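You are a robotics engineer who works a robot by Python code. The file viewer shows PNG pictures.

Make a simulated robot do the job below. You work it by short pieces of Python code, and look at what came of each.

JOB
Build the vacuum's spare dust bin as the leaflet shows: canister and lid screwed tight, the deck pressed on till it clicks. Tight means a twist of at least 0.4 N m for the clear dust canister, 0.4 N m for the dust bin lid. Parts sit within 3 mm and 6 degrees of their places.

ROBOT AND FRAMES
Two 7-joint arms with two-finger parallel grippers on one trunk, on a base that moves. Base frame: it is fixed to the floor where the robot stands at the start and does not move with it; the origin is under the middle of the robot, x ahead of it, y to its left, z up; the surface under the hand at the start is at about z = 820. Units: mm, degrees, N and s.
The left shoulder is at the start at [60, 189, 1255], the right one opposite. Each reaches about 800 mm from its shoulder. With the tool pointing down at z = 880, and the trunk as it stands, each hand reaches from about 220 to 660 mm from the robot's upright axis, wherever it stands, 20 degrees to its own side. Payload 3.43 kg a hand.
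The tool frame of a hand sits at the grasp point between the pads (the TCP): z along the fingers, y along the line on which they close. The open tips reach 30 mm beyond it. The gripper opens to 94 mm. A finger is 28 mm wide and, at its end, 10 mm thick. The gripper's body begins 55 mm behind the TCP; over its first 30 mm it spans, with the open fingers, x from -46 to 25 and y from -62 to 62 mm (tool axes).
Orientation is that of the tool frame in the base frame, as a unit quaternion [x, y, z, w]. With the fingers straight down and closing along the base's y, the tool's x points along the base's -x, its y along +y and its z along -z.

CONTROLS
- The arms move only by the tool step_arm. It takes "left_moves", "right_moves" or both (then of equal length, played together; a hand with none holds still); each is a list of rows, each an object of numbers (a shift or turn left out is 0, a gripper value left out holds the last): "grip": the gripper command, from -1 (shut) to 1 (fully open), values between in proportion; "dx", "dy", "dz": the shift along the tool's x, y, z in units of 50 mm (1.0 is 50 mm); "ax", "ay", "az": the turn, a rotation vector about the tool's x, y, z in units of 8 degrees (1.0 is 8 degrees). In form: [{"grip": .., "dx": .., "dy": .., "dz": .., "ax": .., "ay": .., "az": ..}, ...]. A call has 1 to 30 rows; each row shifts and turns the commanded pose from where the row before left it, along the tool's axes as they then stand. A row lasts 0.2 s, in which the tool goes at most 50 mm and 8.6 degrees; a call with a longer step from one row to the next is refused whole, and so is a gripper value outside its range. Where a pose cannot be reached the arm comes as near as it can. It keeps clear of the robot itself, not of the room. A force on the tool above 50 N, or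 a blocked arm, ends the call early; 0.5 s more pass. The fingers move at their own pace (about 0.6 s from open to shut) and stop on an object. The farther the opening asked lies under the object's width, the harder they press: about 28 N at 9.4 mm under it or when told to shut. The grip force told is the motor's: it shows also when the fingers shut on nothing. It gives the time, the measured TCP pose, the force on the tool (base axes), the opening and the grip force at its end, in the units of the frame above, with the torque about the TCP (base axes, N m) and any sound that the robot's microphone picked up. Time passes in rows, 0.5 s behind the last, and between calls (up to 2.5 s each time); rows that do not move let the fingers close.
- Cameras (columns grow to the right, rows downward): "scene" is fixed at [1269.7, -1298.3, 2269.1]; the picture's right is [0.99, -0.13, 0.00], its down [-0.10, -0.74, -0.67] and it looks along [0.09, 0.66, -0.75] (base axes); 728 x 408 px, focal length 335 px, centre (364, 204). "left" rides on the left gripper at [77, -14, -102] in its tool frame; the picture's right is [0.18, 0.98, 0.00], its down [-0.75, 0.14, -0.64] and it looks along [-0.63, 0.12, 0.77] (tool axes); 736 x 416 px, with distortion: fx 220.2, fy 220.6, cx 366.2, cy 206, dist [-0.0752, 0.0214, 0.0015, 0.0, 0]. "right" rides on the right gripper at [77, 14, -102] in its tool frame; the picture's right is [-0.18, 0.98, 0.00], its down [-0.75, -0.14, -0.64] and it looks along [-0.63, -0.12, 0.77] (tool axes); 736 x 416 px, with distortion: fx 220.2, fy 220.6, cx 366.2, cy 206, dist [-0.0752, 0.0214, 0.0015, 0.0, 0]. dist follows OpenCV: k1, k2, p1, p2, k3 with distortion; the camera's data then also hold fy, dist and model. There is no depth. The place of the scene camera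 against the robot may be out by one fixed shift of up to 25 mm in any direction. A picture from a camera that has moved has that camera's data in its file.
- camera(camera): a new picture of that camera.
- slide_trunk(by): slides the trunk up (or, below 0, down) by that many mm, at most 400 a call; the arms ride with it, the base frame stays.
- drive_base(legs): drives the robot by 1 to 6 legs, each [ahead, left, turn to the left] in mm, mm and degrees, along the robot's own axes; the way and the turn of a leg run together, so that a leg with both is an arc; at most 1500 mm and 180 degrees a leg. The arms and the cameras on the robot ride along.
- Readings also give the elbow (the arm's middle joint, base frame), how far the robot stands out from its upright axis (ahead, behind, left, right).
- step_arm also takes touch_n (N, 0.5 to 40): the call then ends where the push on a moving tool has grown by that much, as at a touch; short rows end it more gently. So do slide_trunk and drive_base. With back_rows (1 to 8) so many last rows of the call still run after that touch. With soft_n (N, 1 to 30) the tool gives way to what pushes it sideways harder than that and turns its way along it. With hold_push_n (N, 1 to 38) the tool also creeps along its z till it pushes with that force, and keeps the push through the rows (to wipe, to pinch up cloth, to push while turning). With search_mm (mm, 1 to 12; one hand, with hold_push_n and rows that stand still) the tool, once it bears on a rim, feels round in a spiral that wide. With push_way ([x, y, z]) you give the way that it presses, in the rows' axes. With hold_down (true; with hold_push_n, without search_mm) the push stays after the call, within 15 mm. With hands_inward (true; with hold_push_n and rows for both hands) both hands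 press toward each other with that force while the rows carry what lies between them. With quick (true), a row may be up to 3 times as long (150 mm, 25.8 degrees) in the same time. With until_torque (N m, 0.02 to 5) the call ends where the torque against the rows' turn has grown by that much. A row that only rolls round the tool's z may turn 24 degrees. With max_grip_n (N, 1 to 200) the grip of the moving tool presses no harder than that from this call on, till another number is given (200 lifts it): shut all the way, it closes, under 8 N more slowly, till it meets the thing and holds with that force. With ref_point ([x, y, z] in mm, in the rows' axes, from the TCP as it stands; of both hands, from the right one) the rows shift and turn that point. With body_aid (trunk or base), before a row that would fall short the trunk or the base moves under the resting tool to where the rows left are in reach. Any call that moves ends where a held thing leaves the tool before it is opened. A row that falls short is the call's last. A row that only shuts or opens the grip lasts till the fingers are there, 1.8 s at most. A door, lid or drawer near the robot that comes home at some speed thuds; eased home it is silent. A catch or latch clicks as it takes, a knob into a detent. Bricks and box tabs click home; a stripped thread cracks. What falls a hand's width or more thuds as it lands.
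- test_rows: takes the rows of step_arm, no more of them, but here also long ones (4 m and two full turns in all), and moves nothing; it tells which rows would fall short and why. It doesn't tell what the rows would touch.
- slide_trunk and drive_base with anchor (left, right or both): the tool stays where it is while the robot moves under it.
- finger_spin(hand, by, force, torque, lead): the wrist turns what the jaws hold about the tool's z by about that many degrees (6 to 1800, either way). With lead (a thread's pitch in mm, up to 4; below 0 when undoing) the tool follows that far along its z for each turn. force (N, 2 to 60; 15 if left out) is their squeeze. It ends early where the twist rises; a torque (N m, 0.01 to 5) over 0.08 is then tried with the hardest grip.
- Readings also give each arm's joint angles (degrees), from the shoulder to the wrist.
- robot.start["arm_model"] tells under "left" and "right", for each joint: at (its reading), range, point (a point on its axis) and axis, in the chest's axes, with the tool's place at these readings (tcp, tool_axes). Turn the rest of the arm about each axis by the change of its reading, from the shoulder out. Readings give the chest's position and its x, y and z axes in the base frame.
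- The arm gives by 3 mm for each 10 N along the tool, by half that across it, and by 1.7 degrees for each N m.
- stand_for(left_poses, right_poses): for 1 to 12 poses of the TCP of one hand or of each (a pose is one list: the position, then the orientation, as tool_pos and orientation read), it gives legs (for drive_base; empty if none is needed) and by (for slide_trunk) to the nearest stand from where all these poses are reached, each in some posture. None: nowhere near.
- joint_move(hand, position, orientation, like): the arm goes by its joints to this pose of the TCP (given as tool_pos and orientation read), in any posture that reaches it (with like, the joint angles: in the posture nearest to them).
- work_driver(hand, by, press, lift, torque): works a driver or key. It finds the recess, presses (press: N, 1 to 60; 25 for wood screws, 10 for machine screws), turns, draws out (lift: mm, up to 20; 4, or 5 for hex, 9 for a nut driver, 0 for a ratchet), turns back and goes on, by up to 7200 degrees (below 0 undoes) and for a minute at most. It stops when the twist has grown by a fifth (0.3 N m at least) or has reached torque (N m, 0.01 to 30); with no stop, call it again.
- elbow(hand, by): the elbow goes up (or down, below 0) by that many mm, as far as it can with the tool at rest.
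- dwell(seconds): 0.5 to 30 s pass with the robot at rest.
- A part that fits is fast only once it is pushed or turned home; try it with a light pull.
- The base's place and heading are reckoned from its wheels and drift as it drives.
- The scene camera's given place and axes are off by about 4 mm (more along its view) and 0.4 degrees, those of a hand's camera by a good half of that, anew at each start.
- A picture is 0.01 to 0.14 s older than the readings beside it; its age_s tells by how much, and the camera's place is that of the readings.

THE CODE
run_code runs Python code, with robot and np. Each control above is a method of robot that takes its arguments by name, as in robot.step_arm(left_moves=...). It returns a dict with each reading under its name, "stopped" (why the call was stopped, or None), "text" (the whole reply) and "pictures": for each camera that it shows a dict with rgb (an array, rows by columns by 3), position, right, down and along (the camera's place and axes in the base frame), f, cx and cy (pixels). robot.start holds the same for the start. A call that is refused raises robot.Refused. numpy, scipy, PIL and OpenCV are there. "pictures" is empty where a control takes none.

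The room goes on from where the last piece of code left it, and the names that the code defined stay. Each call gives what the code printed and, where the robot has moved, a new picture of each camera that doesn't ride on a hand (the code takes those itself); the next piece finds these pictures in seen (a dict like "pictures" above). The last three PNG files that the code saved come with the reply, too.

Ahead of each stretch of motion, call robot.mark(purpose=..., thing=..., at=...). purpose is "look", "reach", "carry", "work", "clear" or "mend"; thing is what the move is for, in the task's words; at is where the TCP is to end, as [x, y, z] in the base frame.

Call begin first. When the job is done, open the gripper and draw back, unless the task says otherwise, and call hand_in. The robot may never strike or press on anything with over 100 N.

Request:
begin()

```text
The code runs in /workdir/runs/start0.
time: 0.0
left_tool_pos: [391.4, 132.2, 1131.6]
left_orientation: [0.0, 1.0, 0.001, -0.001]
left_contact_force: [0.5, -0.4, 0.6]
left_moment: [-0.01, -0.01, 0.01]
left_finger_gap: 94.0
left_grasp_force: 0.0
left_joint angles: [-9.4, 12.2, 17.7, 112.7, 0.0, 37.4, 9.4]
left_elbow: [203.8, 165.9, 1529.9]
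right_tool_pos: [322.5, -433.3, 1046.9]
right_orientation: [0.0, 1.0, 0.0, 0.0]
right_contact_force: [-0.3, 0.2, 0.0]
right_moment: [0.0, -0.02, 0.02]
right_finger_gap: 94.0
right_grasp_force: 0.1
right_joint angles: [43.0, 22.2, 27.7, 103.2, 0.0, 26.8, -43.0]
right_elbow: [211.2, -327.4, 1477.8]
trunk travel left (down, up): [-827.0, 163.0]
robot x, y, heading: [0.1, 0.3, 0.2]
stands out: [439.0, 230.0, 263.0, 495.0]
chest position: [1.8, -1.0, 1255.6]
chest axes: [[1.0, 0.0, -0.0012], [0.0, 1.0, 0.0009], [0.0012, -0.0009, 1.0]]
at 0 s; pictures: scene
```

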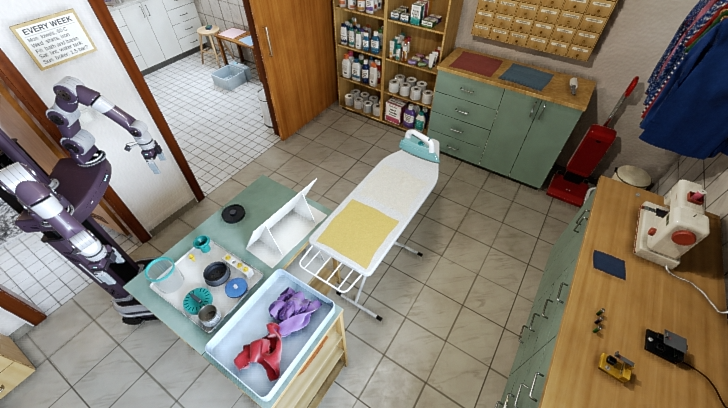

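```python
from PIL import Image
import cv2
print(robot.start.keys())
print(robot.start['arm_model'])
def save(p,name,scale=1,crop=None):
    im=Image.fromarray(np.array(p['rgb']).astype(np.uint8))
    if crop: im=im.crop(crop)
    if scale!=1: im=im.resize((int(im.width*scale),int(im.height*scale)),Image.LANCZOS)
    im.save(name)
def cam(c):
    return robot.camera(camera=c)['pictures'][c]
S0=cam('scene');L0=cam('left');R0=cam('right')
save(S0,'s.png',5,(110,160,350,370))
save(L0,'l.png',2);save(R0,'r.png',2)
for p in (S0,L0,R0): print({k:v for k,v in p.items() if k!='rgb'})
```

```text
dict_keys(['stopped', 'text', 'time', 'left_tool_pos', 'left_orientation', 'left_contact_force', 'left_moment', 'left_finger_gap', 'left_grasp_force', 'left_joint angles', 'left_elbow', 'right_tool_pos', 'right_orientation', 'right_contact_force', 'right_moment', 'right_finger_gap', 'right_grasp_force', 'right_joint angles', 'right_elbow', 'trunk travel left (down, up)', 'robot x, y, heading', 'stands out', 'chest position', 'chest axes', 'pictures', 'arm_model'])
{'left': {'at': [-9.38, 12.17, 17.74, 112.67, 0.0, 37.41, 9.38], 'range': [[-129.0, 129.0], [-18.0, 155.0], [-26.0, 95.0], [2.0, 147.0], [-164.0, 164.0], [-115.0, 55.0], [-172.0, 172.0]], 'point': [[58.6, 189.9, -99.7], [58.5, 189.9, 0.3], [91.3, 184.6, 155.5], [198.9, 166.9, 276.0], [278.1, 153.8, 228.4], [388.5, 135.5, 82.5], [388.6, 135.4, 12.5]], 'axis': [[-0.0012, 0.0009, 1.0], [0.163, 0.9866, -0.0007], [0.163, 0.9866, -0.0007], [0.163, 0.9866, -0.0007], [-0.6005, 0.0997, 0.7934], [0.163, 0.9866, -0.0006], [-0.0014, 0.0009, 1.0]], 'slides': [False, False, False, False, False, False, False], 'tcp': [388.8, 135.3, -122.5], 'tool_axes': [[-1.0, 0.0001, -0.0014], [0.0001, 1.0, -0.0009], [0.0014, -0.0009, -1.0]]}, 'right': {'at':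 [43.0, 22.21, 27.72, 103.19, 0.0, 26.81, -43.0], 'range': [[-129.0, 129.0], [-18.0, 155.0], [-26.0, 95.0], [2.0, 147.0], [-164.0, 164.0], [-115.0, 55.0], [-172.0, 172.0]], 'point': [[58.6, -187.8, -99.4], [58.5, -187.7, 0.6], [102.2, -228.5, 147.7], [207.3, -326.5, 223.6], [258.6, -374.4, 162.2], [319.6, -431.3, -1.7], [319.8, -431.4, -71.7]], 'axis': [[0.0012, -0.0009, -1.0], [0.682, 0.7313, 0.0002], [0.682, 0.7313, 0.0002], [0.682, 0.7313, 0.0002], [0.3318, -0.3092, -0.8912], [0.6821, 0.7313, 0.0002], [0.0023, -0.0018, -1.0]], 'slides': [False, False, False, False, False, False, False], 'tcp': [320.1, -431.6, -206.7], 'tool_axes': [[-1.0, 0.0, -0.0023], [0.0, 1.0, -0.0018], [0.0023, -0.0018, -1.0]]}}
{'position': array([ 1269.7, -1298.3,  2269.1]), 'right': array([ 0.9911, -0.1334,  0.    ]), 'down': array([-0.0996, -0.7401, -0.665 ]), 'along': array([ 0.0887,  0.6591, -0.7468]), 'f': 334.7, 'cx': 364.0, 'cy': 204.0, 'age_s': 0.052}
{'position': array([ 315.8,  119. , 1233.1]), 'right': array([-1.834e-01,  9.830e-01,  4.000e-04]), 'down': array([0.7545, 0.1405, 0.641 ]), 'along': array([ 0.6301,  0.1179, -0.7675]), 'f': 220.2, 'cx': 366.2, 'cy': 206.0, 'fy': 220.6, 'dist': array([-0.0752,  0.0214,  0.0015,  0.    ,  0.    ]), 'model': 'radial', 'age_s': 0.033}
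{'position': array([ 246. , -419.8, 1148.9]), 'right': array([ 0.1837,  0.983 , -0.0017]), 'down': array([ 0.7545, -0.14  ,  0.6412]), 'along': array([ 0.6301, -0.1191, -0.7673]), 'f': 220.2, 'cx': 366.2, 'cy': 206.0, 'fy': 220.6, 'dist': array([-0.0752,  0.0214,  0.0015,  0.    ,  0.    ]), 'model': 'radial', 'age_s': 0.036}
at 0 s; pictures: s.png, l.png, r.png
```

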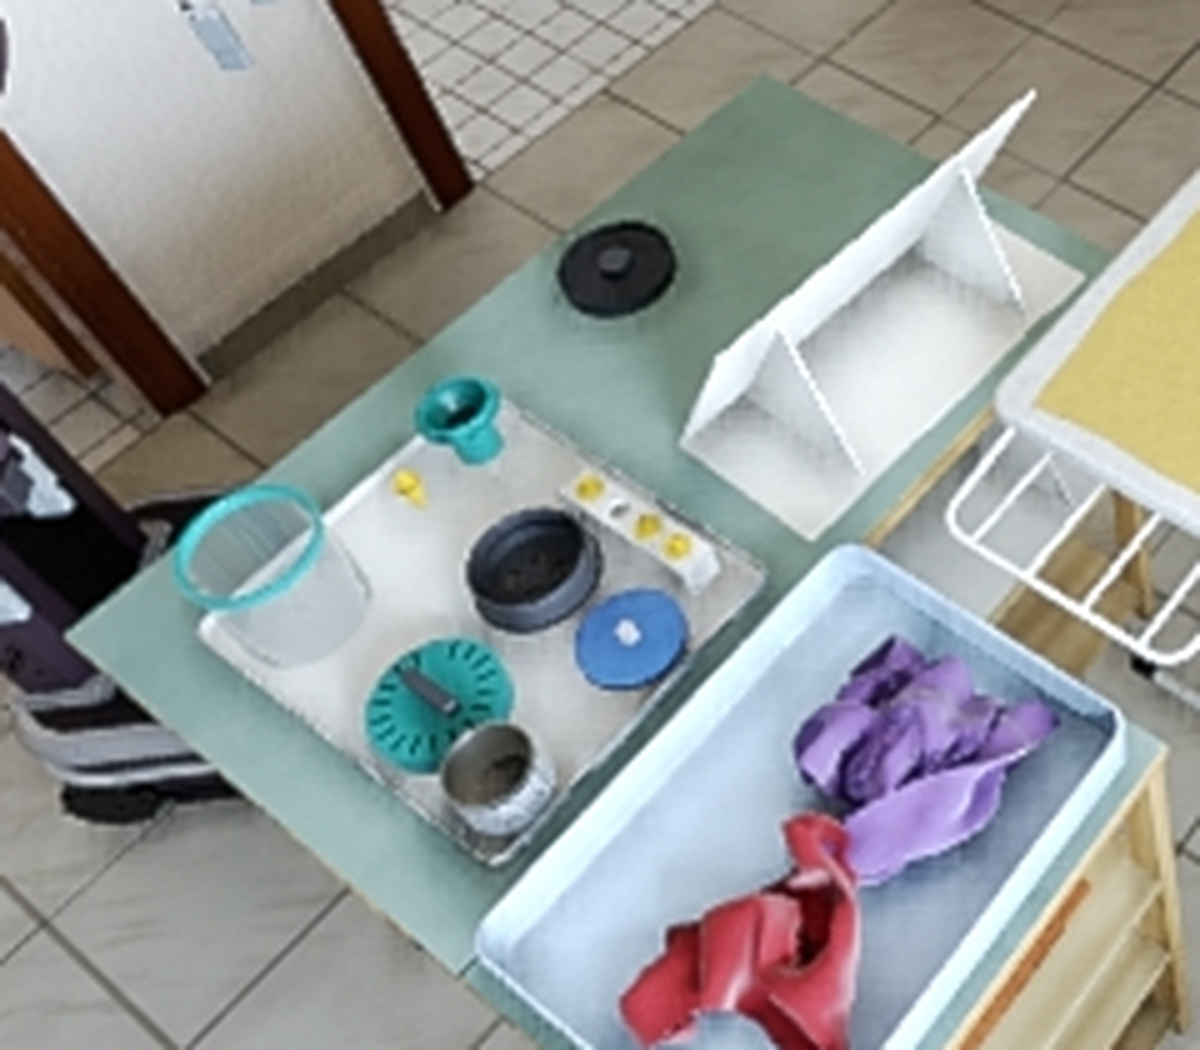

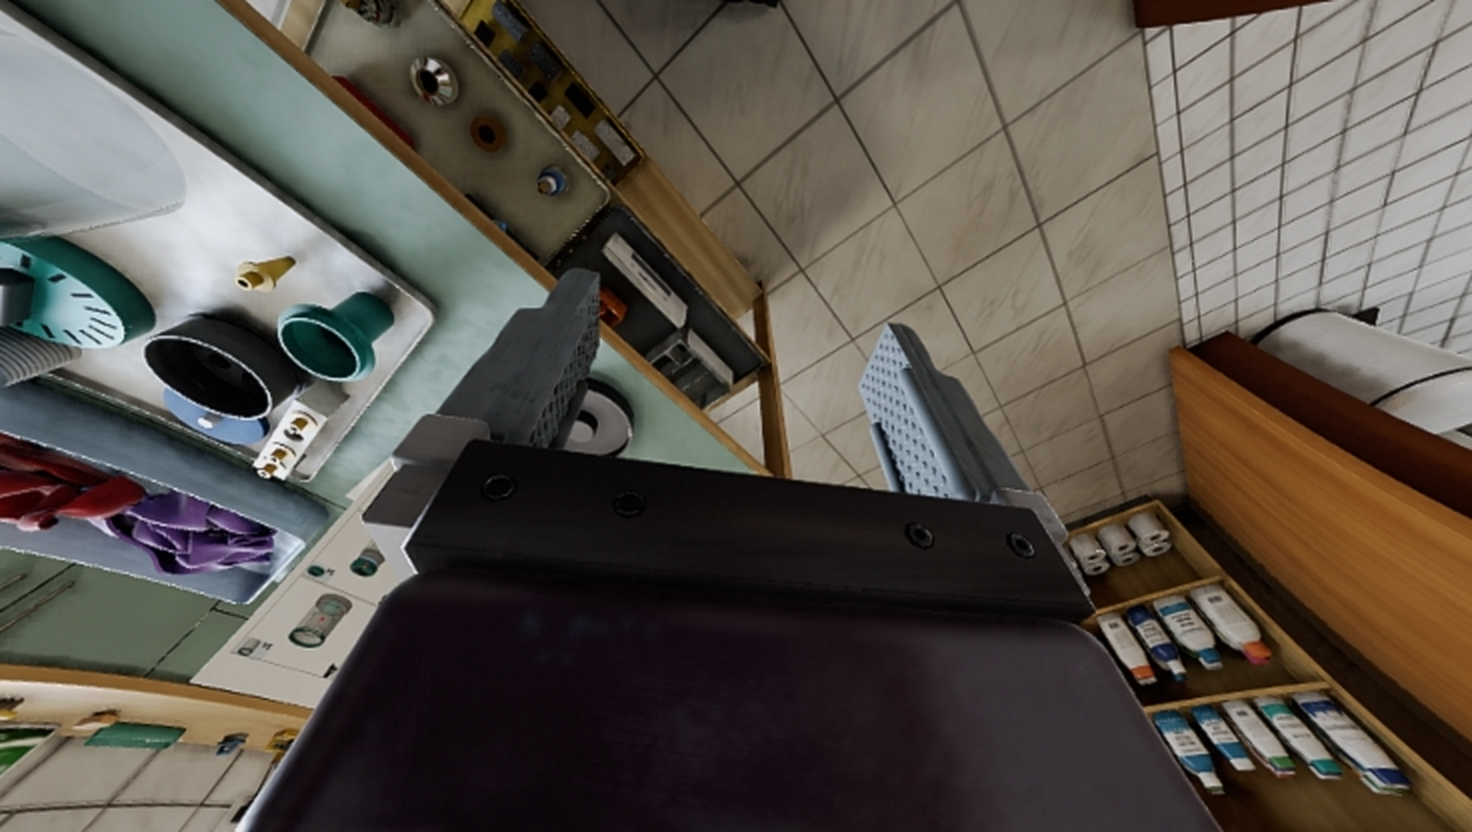

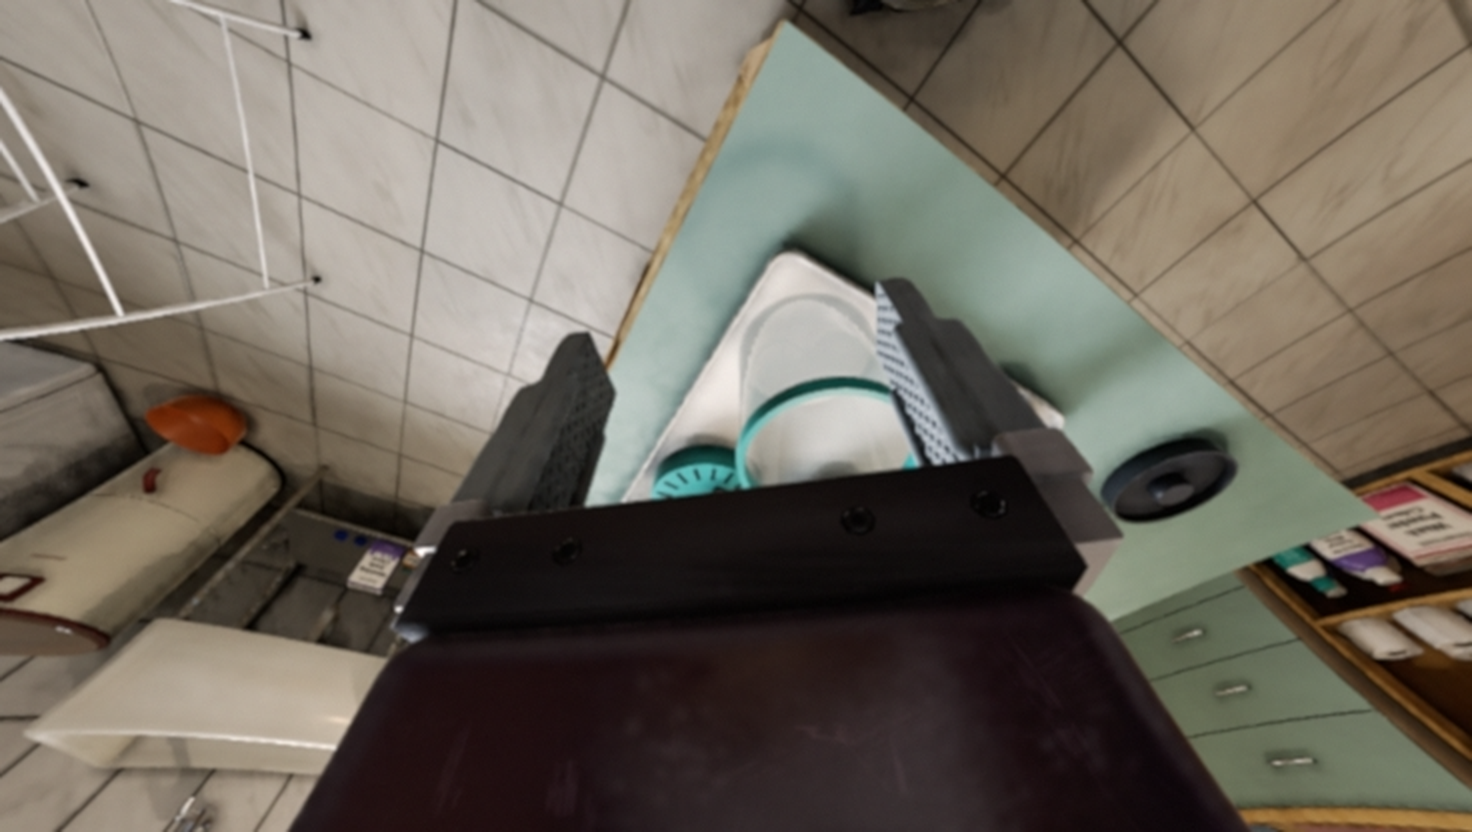

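```python
from scipy.spatial.transform import Rotation as Rot
def ray(p,u,v):
    if 'dist' in p:
        K=np.array([[p['f'],0,p['cx']],[0,p['fy'],p['cy']],[0,0,1]])
        xy=cv2.undistortPointsIter(np.array([[[u,v]]],float),K,np.array(p['dist']),None,None,(cv2.TERM_CRITERIA_COUNT|cv2.TERM_CRITERIA_EPS,100,1e-9))[0,0]
    else: xy=[(u-p['cx'])/p['f'],(v-p['cy'])/p['f']]
    d=p['right']*xy[0]+p['down']*xy[1]+p['along']
    return np.array(p['position']),d/np.linalg.norm(d)
def onz(p,u,v,z):
    o,d=ray(p,u,v); return o+d*(z-o[2])/d[2]
def proj(p,P):
    P=np.atleast_2d(np.array(P,float))-p['position']
    c=np.stack([P@p['right'],P@p['down'],P@p['along']],1)
    if 'dist' in p:
        K=np.array([[p['f'],0,p['cx']],[0,p['fy'],p['cy']],[0,0,1]])
        return cv2.projectPoints(c,np.zeros(3),np.zeros(3),K,np.array(p['dist']))[0][:,0]
    return np.stack([c[:,0]/c[:,2]*p['f']+p['cx'],c[:,1]/c[:,2]*p['f']+p['cy']],1)
def tri(*obs):
    A=np.zeros((3,3));b=np.zeros(3);rs=[]
    for p,u,v in obs:
        o,d=ray(p,u,v);M=np.eye(3)-np.outer(d,d);A+=M;b+=M@o;rs.append((o,M))
    X=np.linalg.solve(A,b)
    return X,[float(np.linalg.norm(M@(X-o))) for o,M in rs]
np.set_printoptions(precision=1,suppress=True)
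sc=lambda x,y:(110+x/5,160+y/5)
for n,(x,y),z in [('tab corner1',(68,635),820),('tab corner2',(765,72),820),('black base',(617,270),835),('stand c1',(682,443),820),('stand c2',(810,540),820),('stand c3',(1085,275),820),('tray1',(200,630),830),('tray2',(505,400),830),('tray3',(765,575),830),('tray4',(497,865),830),('can',(300,610),825),('funnel',(478,445),825),('dark',(535,580),840),('blue',(632,640),835),('lid',(440,705),845),('mesh',(505,800),825),('yellow',(420,503),825)]:
    print(n,onz(S0,*sc(x,y),z))
print('funnel top',tri((S0,*sc(457,408)),(L0,318/2,346/2)))
print('dark top',tri((S0,*sc(526,558)),(L0,208/2,377/2)))
print('base knob',tri((S0,*sc(613,260)),(R0,1172/2,492/2)))
print('tab corner1',tri((S0,*sc(68,635)),(R0,785/2,20/2)))
print('tab corner2',tri((S0,*sc(765,72)),(R0,1380/2,516/2)))
print('leaf top corner',tri((S0,*sc(720,355)),(L0,192/2,684/2)))
save(L0,'l.png',5,(0,110,240,370))
```

```text
tab corner1 [ 240.  -390.1  820. ]
tab corner2 [845.1 312.6 820. ]
black base [706.7  -9.4 835. ]
stand c1 [ 796.5 -244.8  820. ]
stand c2 [ 933.5 -379.3  820. ]
stand c3 [1224.2  -73.8  820. ]
tray1 [ 369.  -407.6  830. ]
tray2 [ 610.1 -172.   830. ]
tray3 [ 894.5 -419.2  830. ]
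tray4 [ 685.1 -673.6  830. ]
can [ 454.6 -395.2  825. ]
funnel [ 589.7 -222.9  825. ]
dark [ 678.7 -401.4  840. ]
blue [ 776.6 -475.5  835. ]
lid [ 615.3 -524.1  845. ]
mesh [ 680.3 -613.3  825. ]
yellow [ 544.4 -287.1  825. ]
funnel top (array([ 589.9, -225.8,  891.7]), [3.085445795962904, 3.085445795962994])
dark top (array([ 674.6, -392.8,  864.6]), [2.465879113330856, 2.4658791133307303])
base knob (array([702.8,   1.2, 842.9]), [1.6241730396027263, 1.624173039602816])
tab corner1 (array([ 232.9, -385.3,  810.9]), [1.0616973686140736, 1.0616973686142208])
tab corner2 (array([842.2, 321.9, 815.4]), [2.974338700418035, 2.9743387004178055])
leaf top corner (array([ 905.9, -345.5, 1082.3]), [0.8992961188443988, 0.8992961188440898])
at 0 s; pictures: l.png
```

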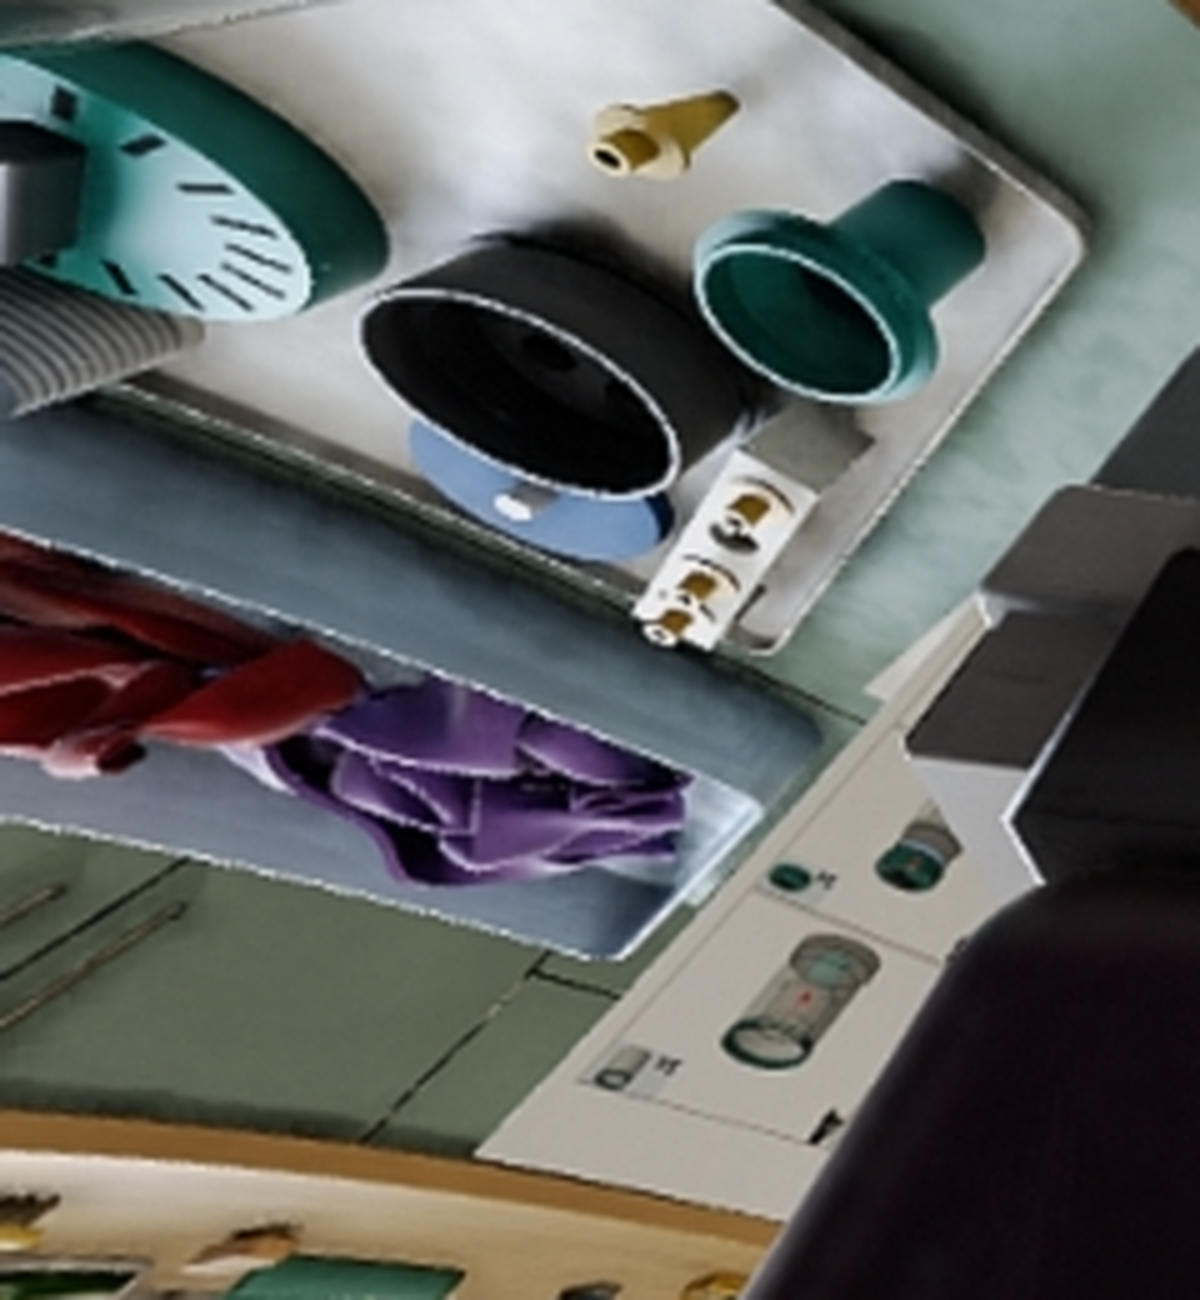

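```python
def avgcam(c,n=6):
    ps=[cam(c) for i in range(n)]
    p=dict(ps[-1]);p['rgb']=np.mean([q['rgb'].astype(float) for q in ps],0)
    return p
S0=avgcam('scene');R0=avgcam('right');L0=avgcam('left')
save(S0,'s.png',5,(0,130,220,360))
save(R0,'r.png',4,(300,0,700,300))
save(L0,'l.png',4,(100,0,450,260))
for x,y in [(177,570),(325,520),(270,485),(225,610)]: print(onz(S0,*sc(x,y),970))
for x,y in [(560,280),(677,260),(630,222),(605,317)]: print(onz(S0,*sc(x,y),830))
print(robot.stand_for(right_poses=[[680,-613,900,0,1,0,0]]))
print(robot.stand_for(right_poses=[[776,-475,850,0,1,0,0],[703,0,1050,0,1,0,0]]))
print(robot.stand_for(right_poses=[[703,0,1050,0,1,0,0],[590,-225,880,0,1,0,0]],left_poses=[[703,0,850,0,1,0,0]]))
```

```text
[ 420. -431.  970.]
[ 536.4 -395.6  970. ]
[ 478.  -350.6  970. ]
[ 472.5 -477.3  970. ]
[643.5 -11.4 830. ]
[769.9   1.1 830. ]
[710.6  67.  830. ]
[700. -72. 830.]
{'stopped': None, 'text': 'legs: [[150.0, -750.0, 0.0], [0.0, 0.0, 30.0]]\nby: -100.0', 'legs': [[150.0, -750.0, 0.0], [0.0, 0.0, 30.0]], 'by': -100.0, 'pictures': {}}
{'stopped': None, 'text': 'legs: None\nby: None', 'legs': None, 'by': None, 'pictures': {}}
{'stopped': None, 'text': 'legs: [[300.0, 225.0, 0.0], [0.0, 0.0, -30.0]]\nby: -100.0', 'legs': [[300.0, 225.0, 0.0], [0.0, 0.0, -30.0]], 'by': -100.0, 'pictures': {}}
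at 0 s; pictures: scene, s.png, r.png, l.png
```

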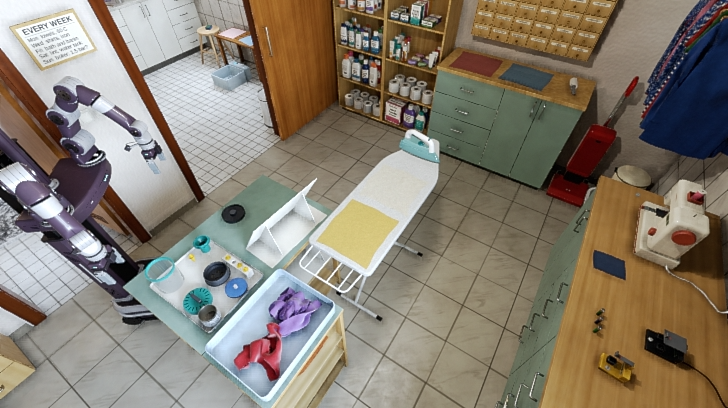

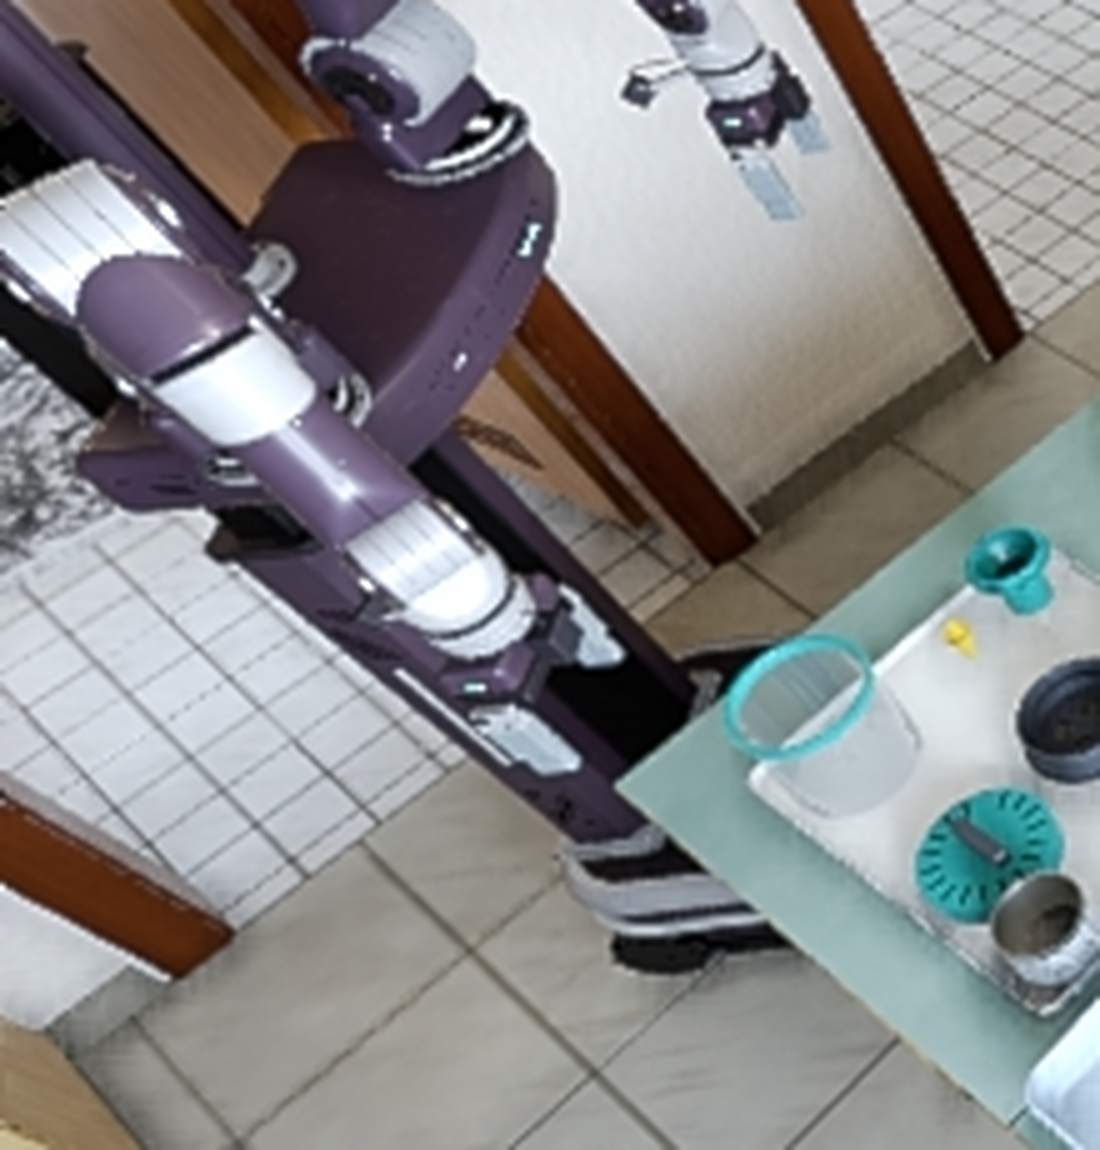

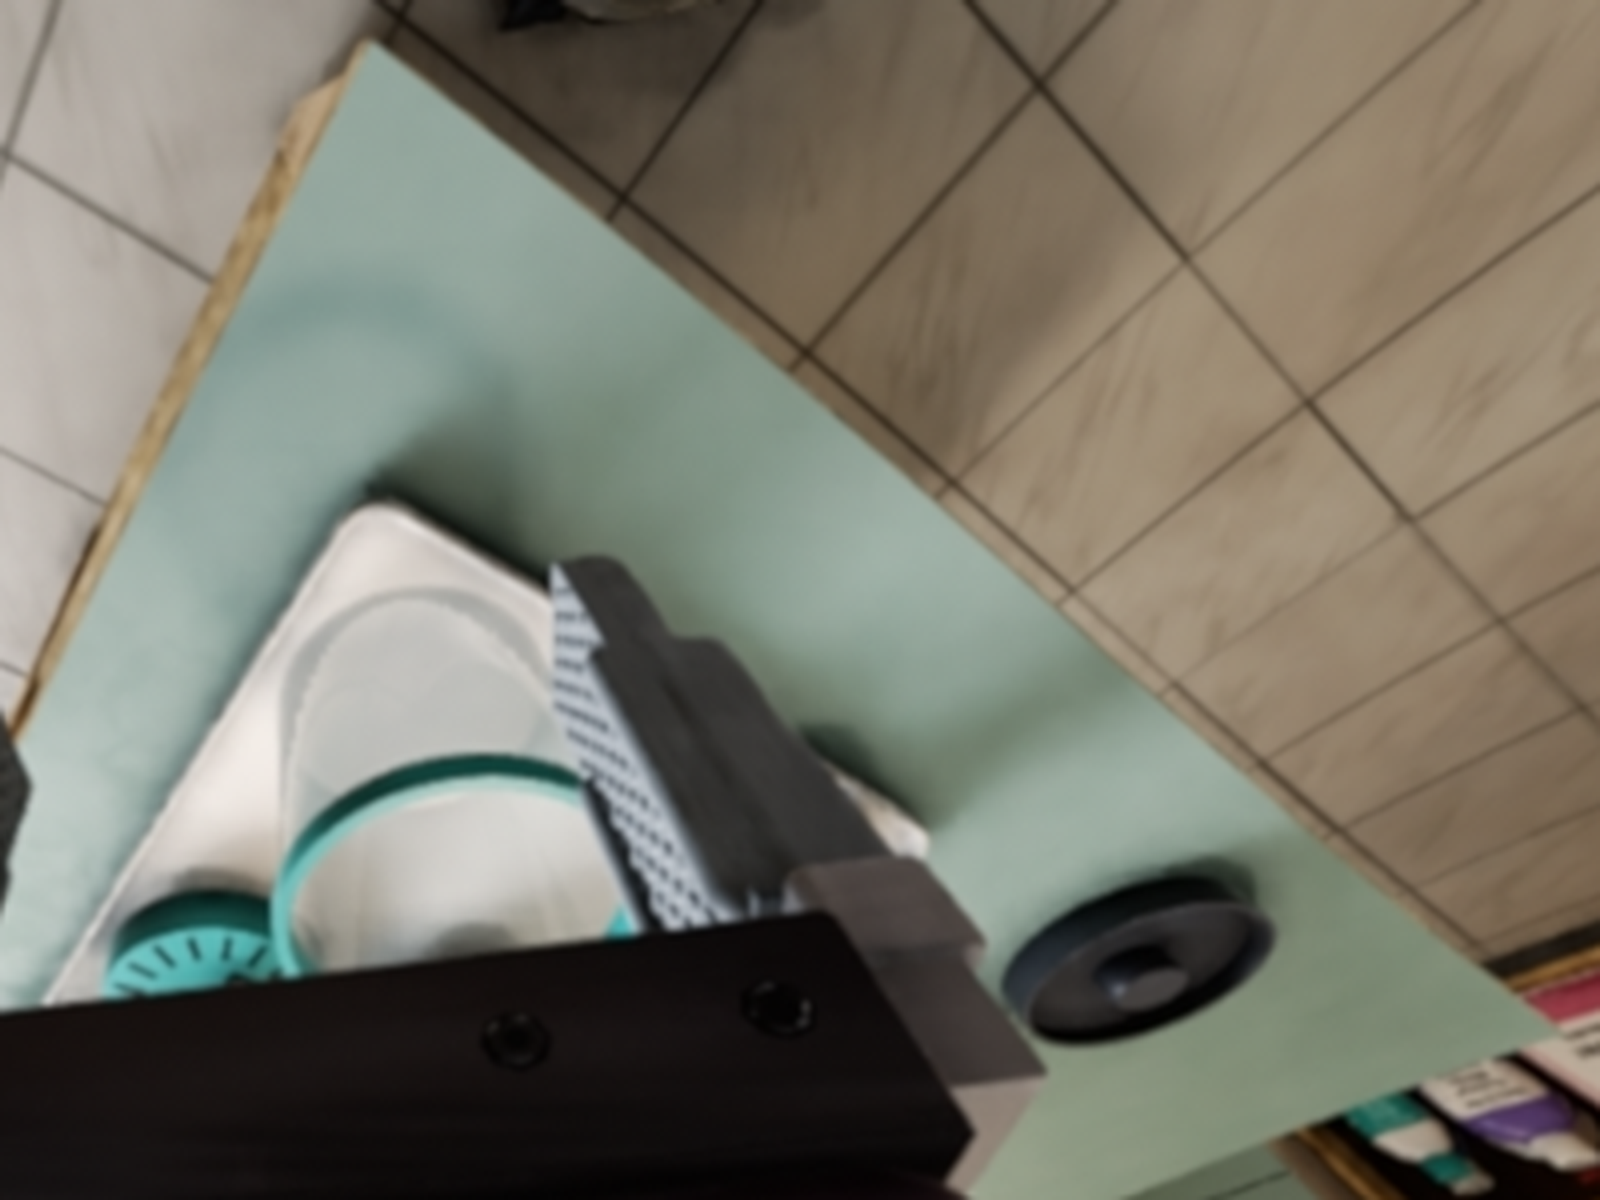

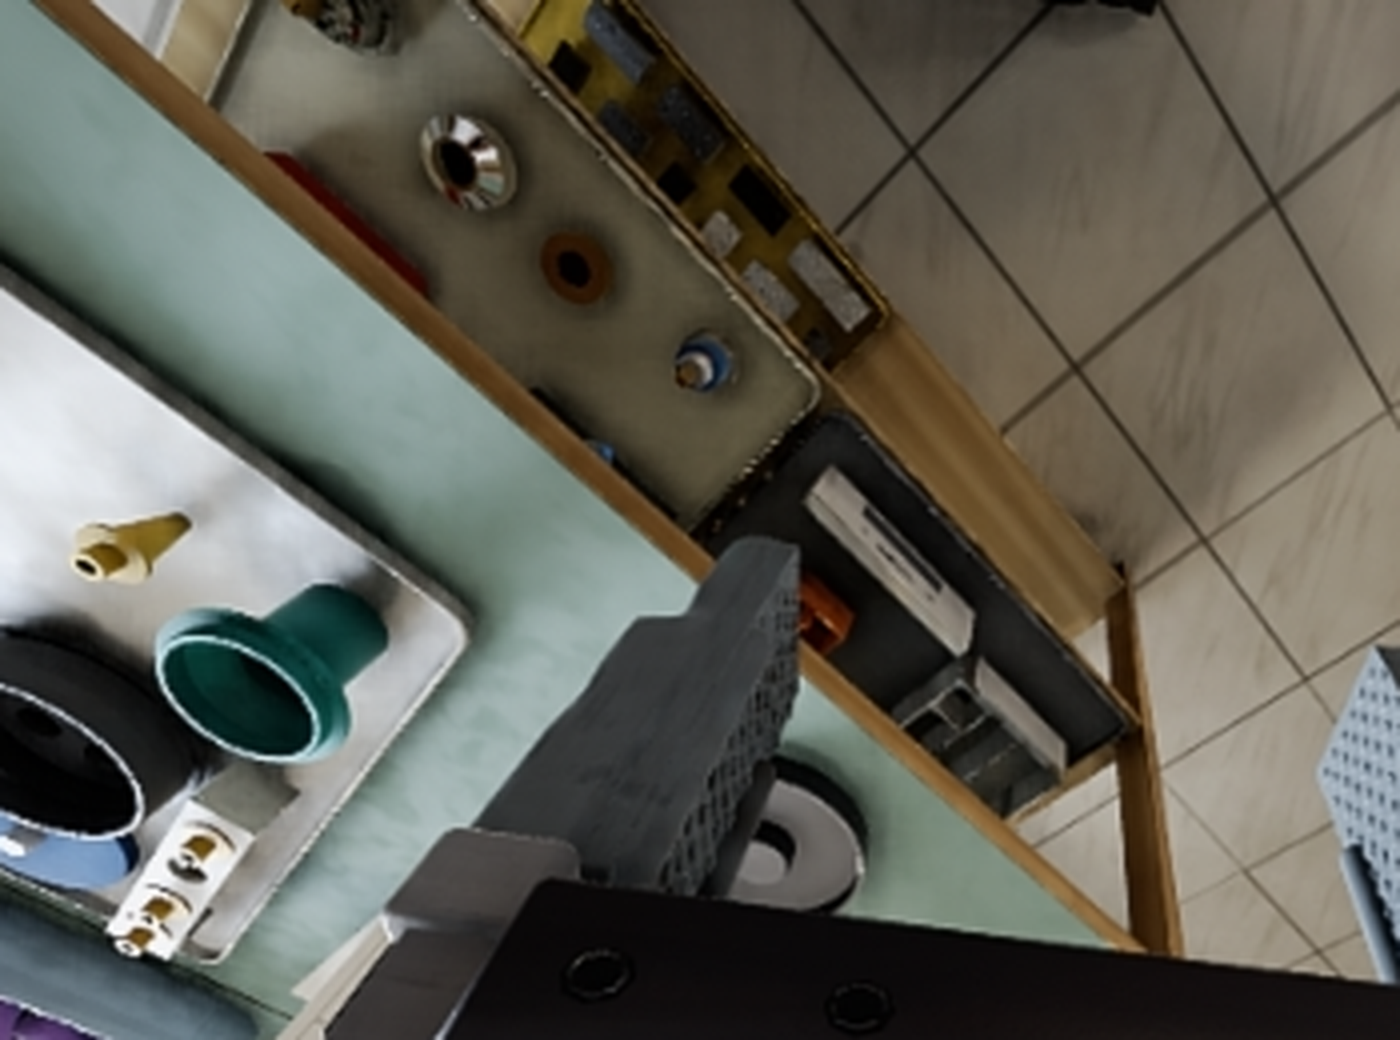

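```python
TH=np.radians(-40.7)
Dv=np.array([np.cos(TH),np.sin(TH),0]);Sv=np.array([-np.sin(TH),np.cos(TH),0]);Zv=np.array([0,0,1.])
def T(P): P=np.array(P,float);return np.array([P@Dv,P@Sv,P[2]])
def B(d,s,z): return d*Dv+s*Sv+z*Zv
for z in (0,50,100):
    print('FR wheel',onz(R0,300+505/4,28/4,z),onz(R0,300+690/4,10/4,z),'FL',onz(L0,100+1150/4,12/4,z))
s2=lambda x,y:(x/5,130+y/5)
for n,(x,y),z in [('rear wheel',(615,950),30),('wheel bottom',(660,972),0),('door1',(715,565),0),('door1b',(755,540),0),('door2',(232,940),0),('door3',(995,360),0),('left base',(690,655),200),('left base',(780,640),200),('box',(130,1130),200)]:
    P=onz(S0,*s2(x,y),z);print(n,P,T(P))
print('leg',T(onz(L0,100+1122/4,565/4,0)))
for u,v in [(100+20/4,0),(100+700/4,583/4),(100+1110/4,945/4)]: print('edge',T(onz(L0,u,v,820)))
for u,v in [(300+372/4,40/4),(300+1000/4,560/4),(300+1560/4,1035/4),(300+20/4,720/4)]: print('edge',T(onz(R0,u,v,820)))
AM=robot.start['arm_model']
def fk(h,q):
    m=AM[h];Rm=np.eye(3);t=np.zeros(3);pts=[]
    for i in range(7):
        p=np.array(m['point'][i]);a=np.array(m['axis'][i]);a=a/np.linalg.norm(a)
        pts.append(Rm@p+t)
        r=Rot.from_rotvec(a*np.radians(q[i]-m['at'][i])).as_matrix()
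        t=Rm@(p-r@p)+t;Rm=Rm@r
    return Rm@np.array(m['tcp'])+t,Rm@np.array(m['tool_axes']).T,np.array(pts)
for h in ('left','right'):
    print(fk(h,[0,90,0,2,0,0,0]))
    print(fk(h,[0,90,0,2,0,55,0])[:2])
```

```text
FR wheel [ 213.1 -171.1    0. ] [229.8  11.3   0. ] FL [205.2 191.1   0. ]
FR wheel [ 214.6 -181.9   50. ] [230.5  -7.5  50. ] FL [209.7 188.2  50. ]
FR wheel [ 216.  -192.7  100. ] [231.2 -26.2 100. ] FL [214.2 185.3 100. ]
rear wheel [-241.2 -155.8   30. ] [ -81.3 -275.4   30. ]
wheel bottom [-189.6 -181.4    0. ] [ -25.4 -261.2    0. ]
door1 [-319.6  521.2    0. ] [-582.1  186.7    0. ]
door1b [-268.8  565.3    0. ] [-572.4  253.3    0. ]
door2 [-795.1  -54.3    0. ] [-567.4 -559.7    0. ]
door3 [ 50.  929.4   0. ] [-568.2  737.2    0. ]
left base [-167.7  200.8  200. ] [-258.1   42.9  200. ]
left base [-46.5 210.  200. ] [-172.2  128.9  200. ]
box [-619.1 -395.3  200. ] [-211.6 -703.4  200. ]
leg [429.3 765.2   0. ]
edge [427.6  37.5 820. ]
edge [422.1 326.4 820. ]
edge [421.2 669.8 820. ]
edge [ 428.4 -141.2  820. ]
edge [427.9 166.7 820. ]
edge [428.1 791.4 820. ]
edge [ 701.  -145.1  820. ]
(array([852.5, 189.9, -15.3]), array([[-0.,  0.,  1.],
       [-0.,  1., -0.],
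       [-1., -0., -0.]]), array([[ 58.6, 189.9, -99.7],
       [ 58.5, 189.9,   0.3],
       [217.2, 189.9,   0.5],
       [376.1, 189.9, -33.9],
       [463.8, 189.9,  -2.2],
       [647.6, 189.9,  -8.4],
       [717.5, 189.9, -10.7]]))
(array([ 759.4,  189.8, -180.2]), array([[-0.8,  0. ,  0.5],
       [-0. ,  1. , -0. ],
       [-0.5, -0. , -0.8]]))
(array([ 852.5, -187.7,  -14.9]), array([[-0.,  0.,  1.],
       [-0.,  1., -0.],
       [-1., -0., -0.]]), array([[  58.6, -187.8,  -99.4],
       [  58.5, -187.7,    0.6],
       [ 217.3, -187.7,    0.8],
       [ 376.1, -187.7,  -33.7],
       [ 463.8, -187.7,   -1.9],
       [ 647.6, -187.8,   -8.1],
       [ 717.5, -187.8,  -10.4]]))
(array([ 759.5, -187.8, -179.8]), array([[-0.8, -0. ,  0.5],
       [-0. ,  1. , -0. ],
       [-0.5, -0. , -0.8]]))
at 0 s; pictures: none, as the robot has not moved
```

```python
from scipy.optimize import least_squares
l5=lambda x,y:(x/5,110+y/5)
for n,a,b in [('c1',(588,485),(735,528)),('c3',(646,523),(688,598)),('c4',(677,545),(662,632)),('loose',(405,483),(607,157)),('filterknob',(625,630),(513,507)),('funnel',(456,408),(798,323)),('deck',(526,558),(520,393))]:
    X,e=tri((S0,*sc(*a)),(L0,*l5(*b)));print(n,X,T(X),np.array(e))
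def ik(h,P,Rm,q0):
    rg=np.array(AM[h]['range'])
    def f(q):
        p,r,_=fk(h,q)
        return np.r_[p-P,200*Rot.from_matrix(r@Rm.T).as_rotvec(),0.003*(q-q0)]
    s=least_squares(f,np.clip(q0,rg[:,0]+2.1,rg[:,1]-2.1),bounds=(rg[:,0]+2,rg[:,1]-2))
    return s.x,np.linalg.norm(s.fun[:3]),np.degrees(np.linalg.norm(s.fun[3:6])/200)
R_down=np.array([[-1,0,0],[0,1,0],[0,0,-1.]])
for tilt in (0,10,20,30):
  for z in (850,950,1050,1130):
    ok=[]
    for r in range(140,720,20):
        q,e,ea=ik('right',np.array([58.6+r,-187.8,z-1255]),Rot.from_euler('y',-tilt,degrees=True).as_matrix()@R_down,np.array([0,50,20,70,0,30,0.]))
        if e<1 and ea<.5: ok.append(r)
    print(tilt,z,min(ok),max(ok))
```

```text
c1 [ 729.1 -322.8  875.9] [763.3 230.8 875.9] [0.8 0.8]
c3 [ 789.  -372.8  873.5] [841.3 231.8 873.5] [0.5 0.5]
c4 [ 820.7 -400.9  872.6] [883.7 231.2 872.6] [0.5 0.5]
loose [ 546.  -292.3  868.4] [604.5 134.4 868.4] [1.1 1.1]
filterknob [ 772.  -469.3  844. ] [891.3 147.7 844. ] [0. 0.]
funnel [ 591.  -225.7  893. ] [595.2 214.3 893. ] [1.3 1.3]
deck [ 674.8 -392.9  864.7] [767.7 142.2 864.7] [2.4 2.4]
0 850 140 540
0 950 140 560
0 1050 140 520
0 1130 180 480
10 850 140 580
10 950 140 600
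10 1050 160 600
10 1130 200 560
20 850 140 620
20 950 140 640
20 1050 180 660
20 1130 240 640
30 850 140 640
30 950 140 680
30 1050 200 680
30 1130 260 680
at 0 s; pictures: none, as the robot has not moved
```

```python
def fitcirc(obs,x0,fix={}):
    # obs: list of (pic,[(u,v)..]); horizontal circle x,y,z,r
    rays=[ray(p,u,v) for p,pts in obs for u,v in pts]
    O=np.array([r[0] for r in rays]);Dd=np.array([r[1] for r in rays])
    free=[i for i in range(4) if i not in fix]
    def full(x):
        y=np.array(x0,float)
        y[free]=x
        for k in fix:y[k]=fix[k]
        return y
    def f(x):
        y=full(x);Q=O+Dd*((y[2]-O[:,2])/Dd[:,2])[:,None]
        e=Q[:,:2]-y[:2];n=np.linalg.norm(e,axis=1);u=e/n[:,None]
        dr=(Dd[:,:2]*u).sum(1);w=np.abs(Dd[:,2])/np.hypot(dr,Dd[:,2])
        return (n-y[3])*w
    s=least_squares(f,np.array(x0,float)[free]);return full(s.x),np.sqrt(np.mean(s.fun**2))
r4=lambda x,y:(300+x/4,y/4)
print(fitcirc([(R0,[r4(*a) for a in [(275,950),(290,870),(340,820),(420,783),(500,775),(575,790)]]),(S0,[s2(*a) for a in [(725,715),(745,665),(810,633),(865,655),(872,690),(830,738),(770,752)]])],[470,-410,970,62]))
print(fitcirc([(R0,[r4(*a) for a in [(283,680),(310,630),(360,595),(420,587),(490,605),(540,645)]])],[470,-410,823,62],{2:823}))
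```

```text
(array([ 463.4, -396. ,  951. ,   62.2]), np.float64(1.774465910912493))
(array([ 462.8, -395.8,  823. ,   59.5]), np.float64(1.1271096460416272))
at 0 s; pictures: none, as the robot has not moved
```

```python
LAST=dict(robot.start)
def upd(r,show=True):
    LAST.update({k:v for k,v in r.items() if k!='pictures'})
    if show: print(r['text'])
    return r
th=np.radians(49.1);ch=B(172,150,0)
v=Rot.from_euler('z',-th/2-np.radians(0.2)).apply(ch)/np.sinc(th/2/np.pi)
robot.mark(purpose='reach',thing='dust bin parts on the tray',at=[float(x) for x in B(605,472,1047)])
upd(robot.drive_base(legs=[[float(v[0]),float(v[1]),49.1]]))
S1=avgcam('scene');R1=avgcam('right');L1=avgcam('left')
save(R1,'r.png',2);save(L1,'l.png',2)
print(T(LAST['left_tool_pos']),T(LAST['right_tool_pos']))
```

```text
time: 3.1
left_tool_pos: [382.2, 390.1, 1130.8]
left_orientation: [-0.422, 0.907, 0.0, -0.002]
left_contact_force: [-0.2, -0.6, 0.5]
left_moment: [0.03, -0.01, 0.01]
left_finger_gap: 94.0
left_grasp_force: 0.0
left_joint angles: [-9.4, 12.3, 17.7, 112.6, -0.1, 37.5, 9.4]
left_elbow: [237.0, 262.5, 1528.7]
right_tool_pos: [771.7, -26.6, 1045.8]
right_orientation: [-0.422, 0.906, -0.001, -0.001]
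right_contact_force: [0.1, 0.1, 0.4]
right_moment: [0.01, 0.02, -0.02]
right_finger_gap: 94.0
right_grasp_force: 0.0
right_joint angles: [42.9, 22.3, 27.7, 103.1, 0.0, 26.9, -42.9]
right_elbow: [617.7, -46.5, 1476.8]
trunk travel left (down, up): [-827.0, 163.0]
robot x, y, heading: [229.6, 5.0, 50.2]
stands out: [441.0, 260.0, 266.0, 495.0]
chest position: [234.8, 4.8, 1255.9]
chest axes: [[0.6424, 0.7663, -0.0018], [-0.7663, 0.6424, 0.001], [0.0019, 0.0007, 1.0]]
[  35.4  545.  1130.8] [ 602.4  483.1 1045.8]
at 3 s; pictures: scene, r.png, l.png
```

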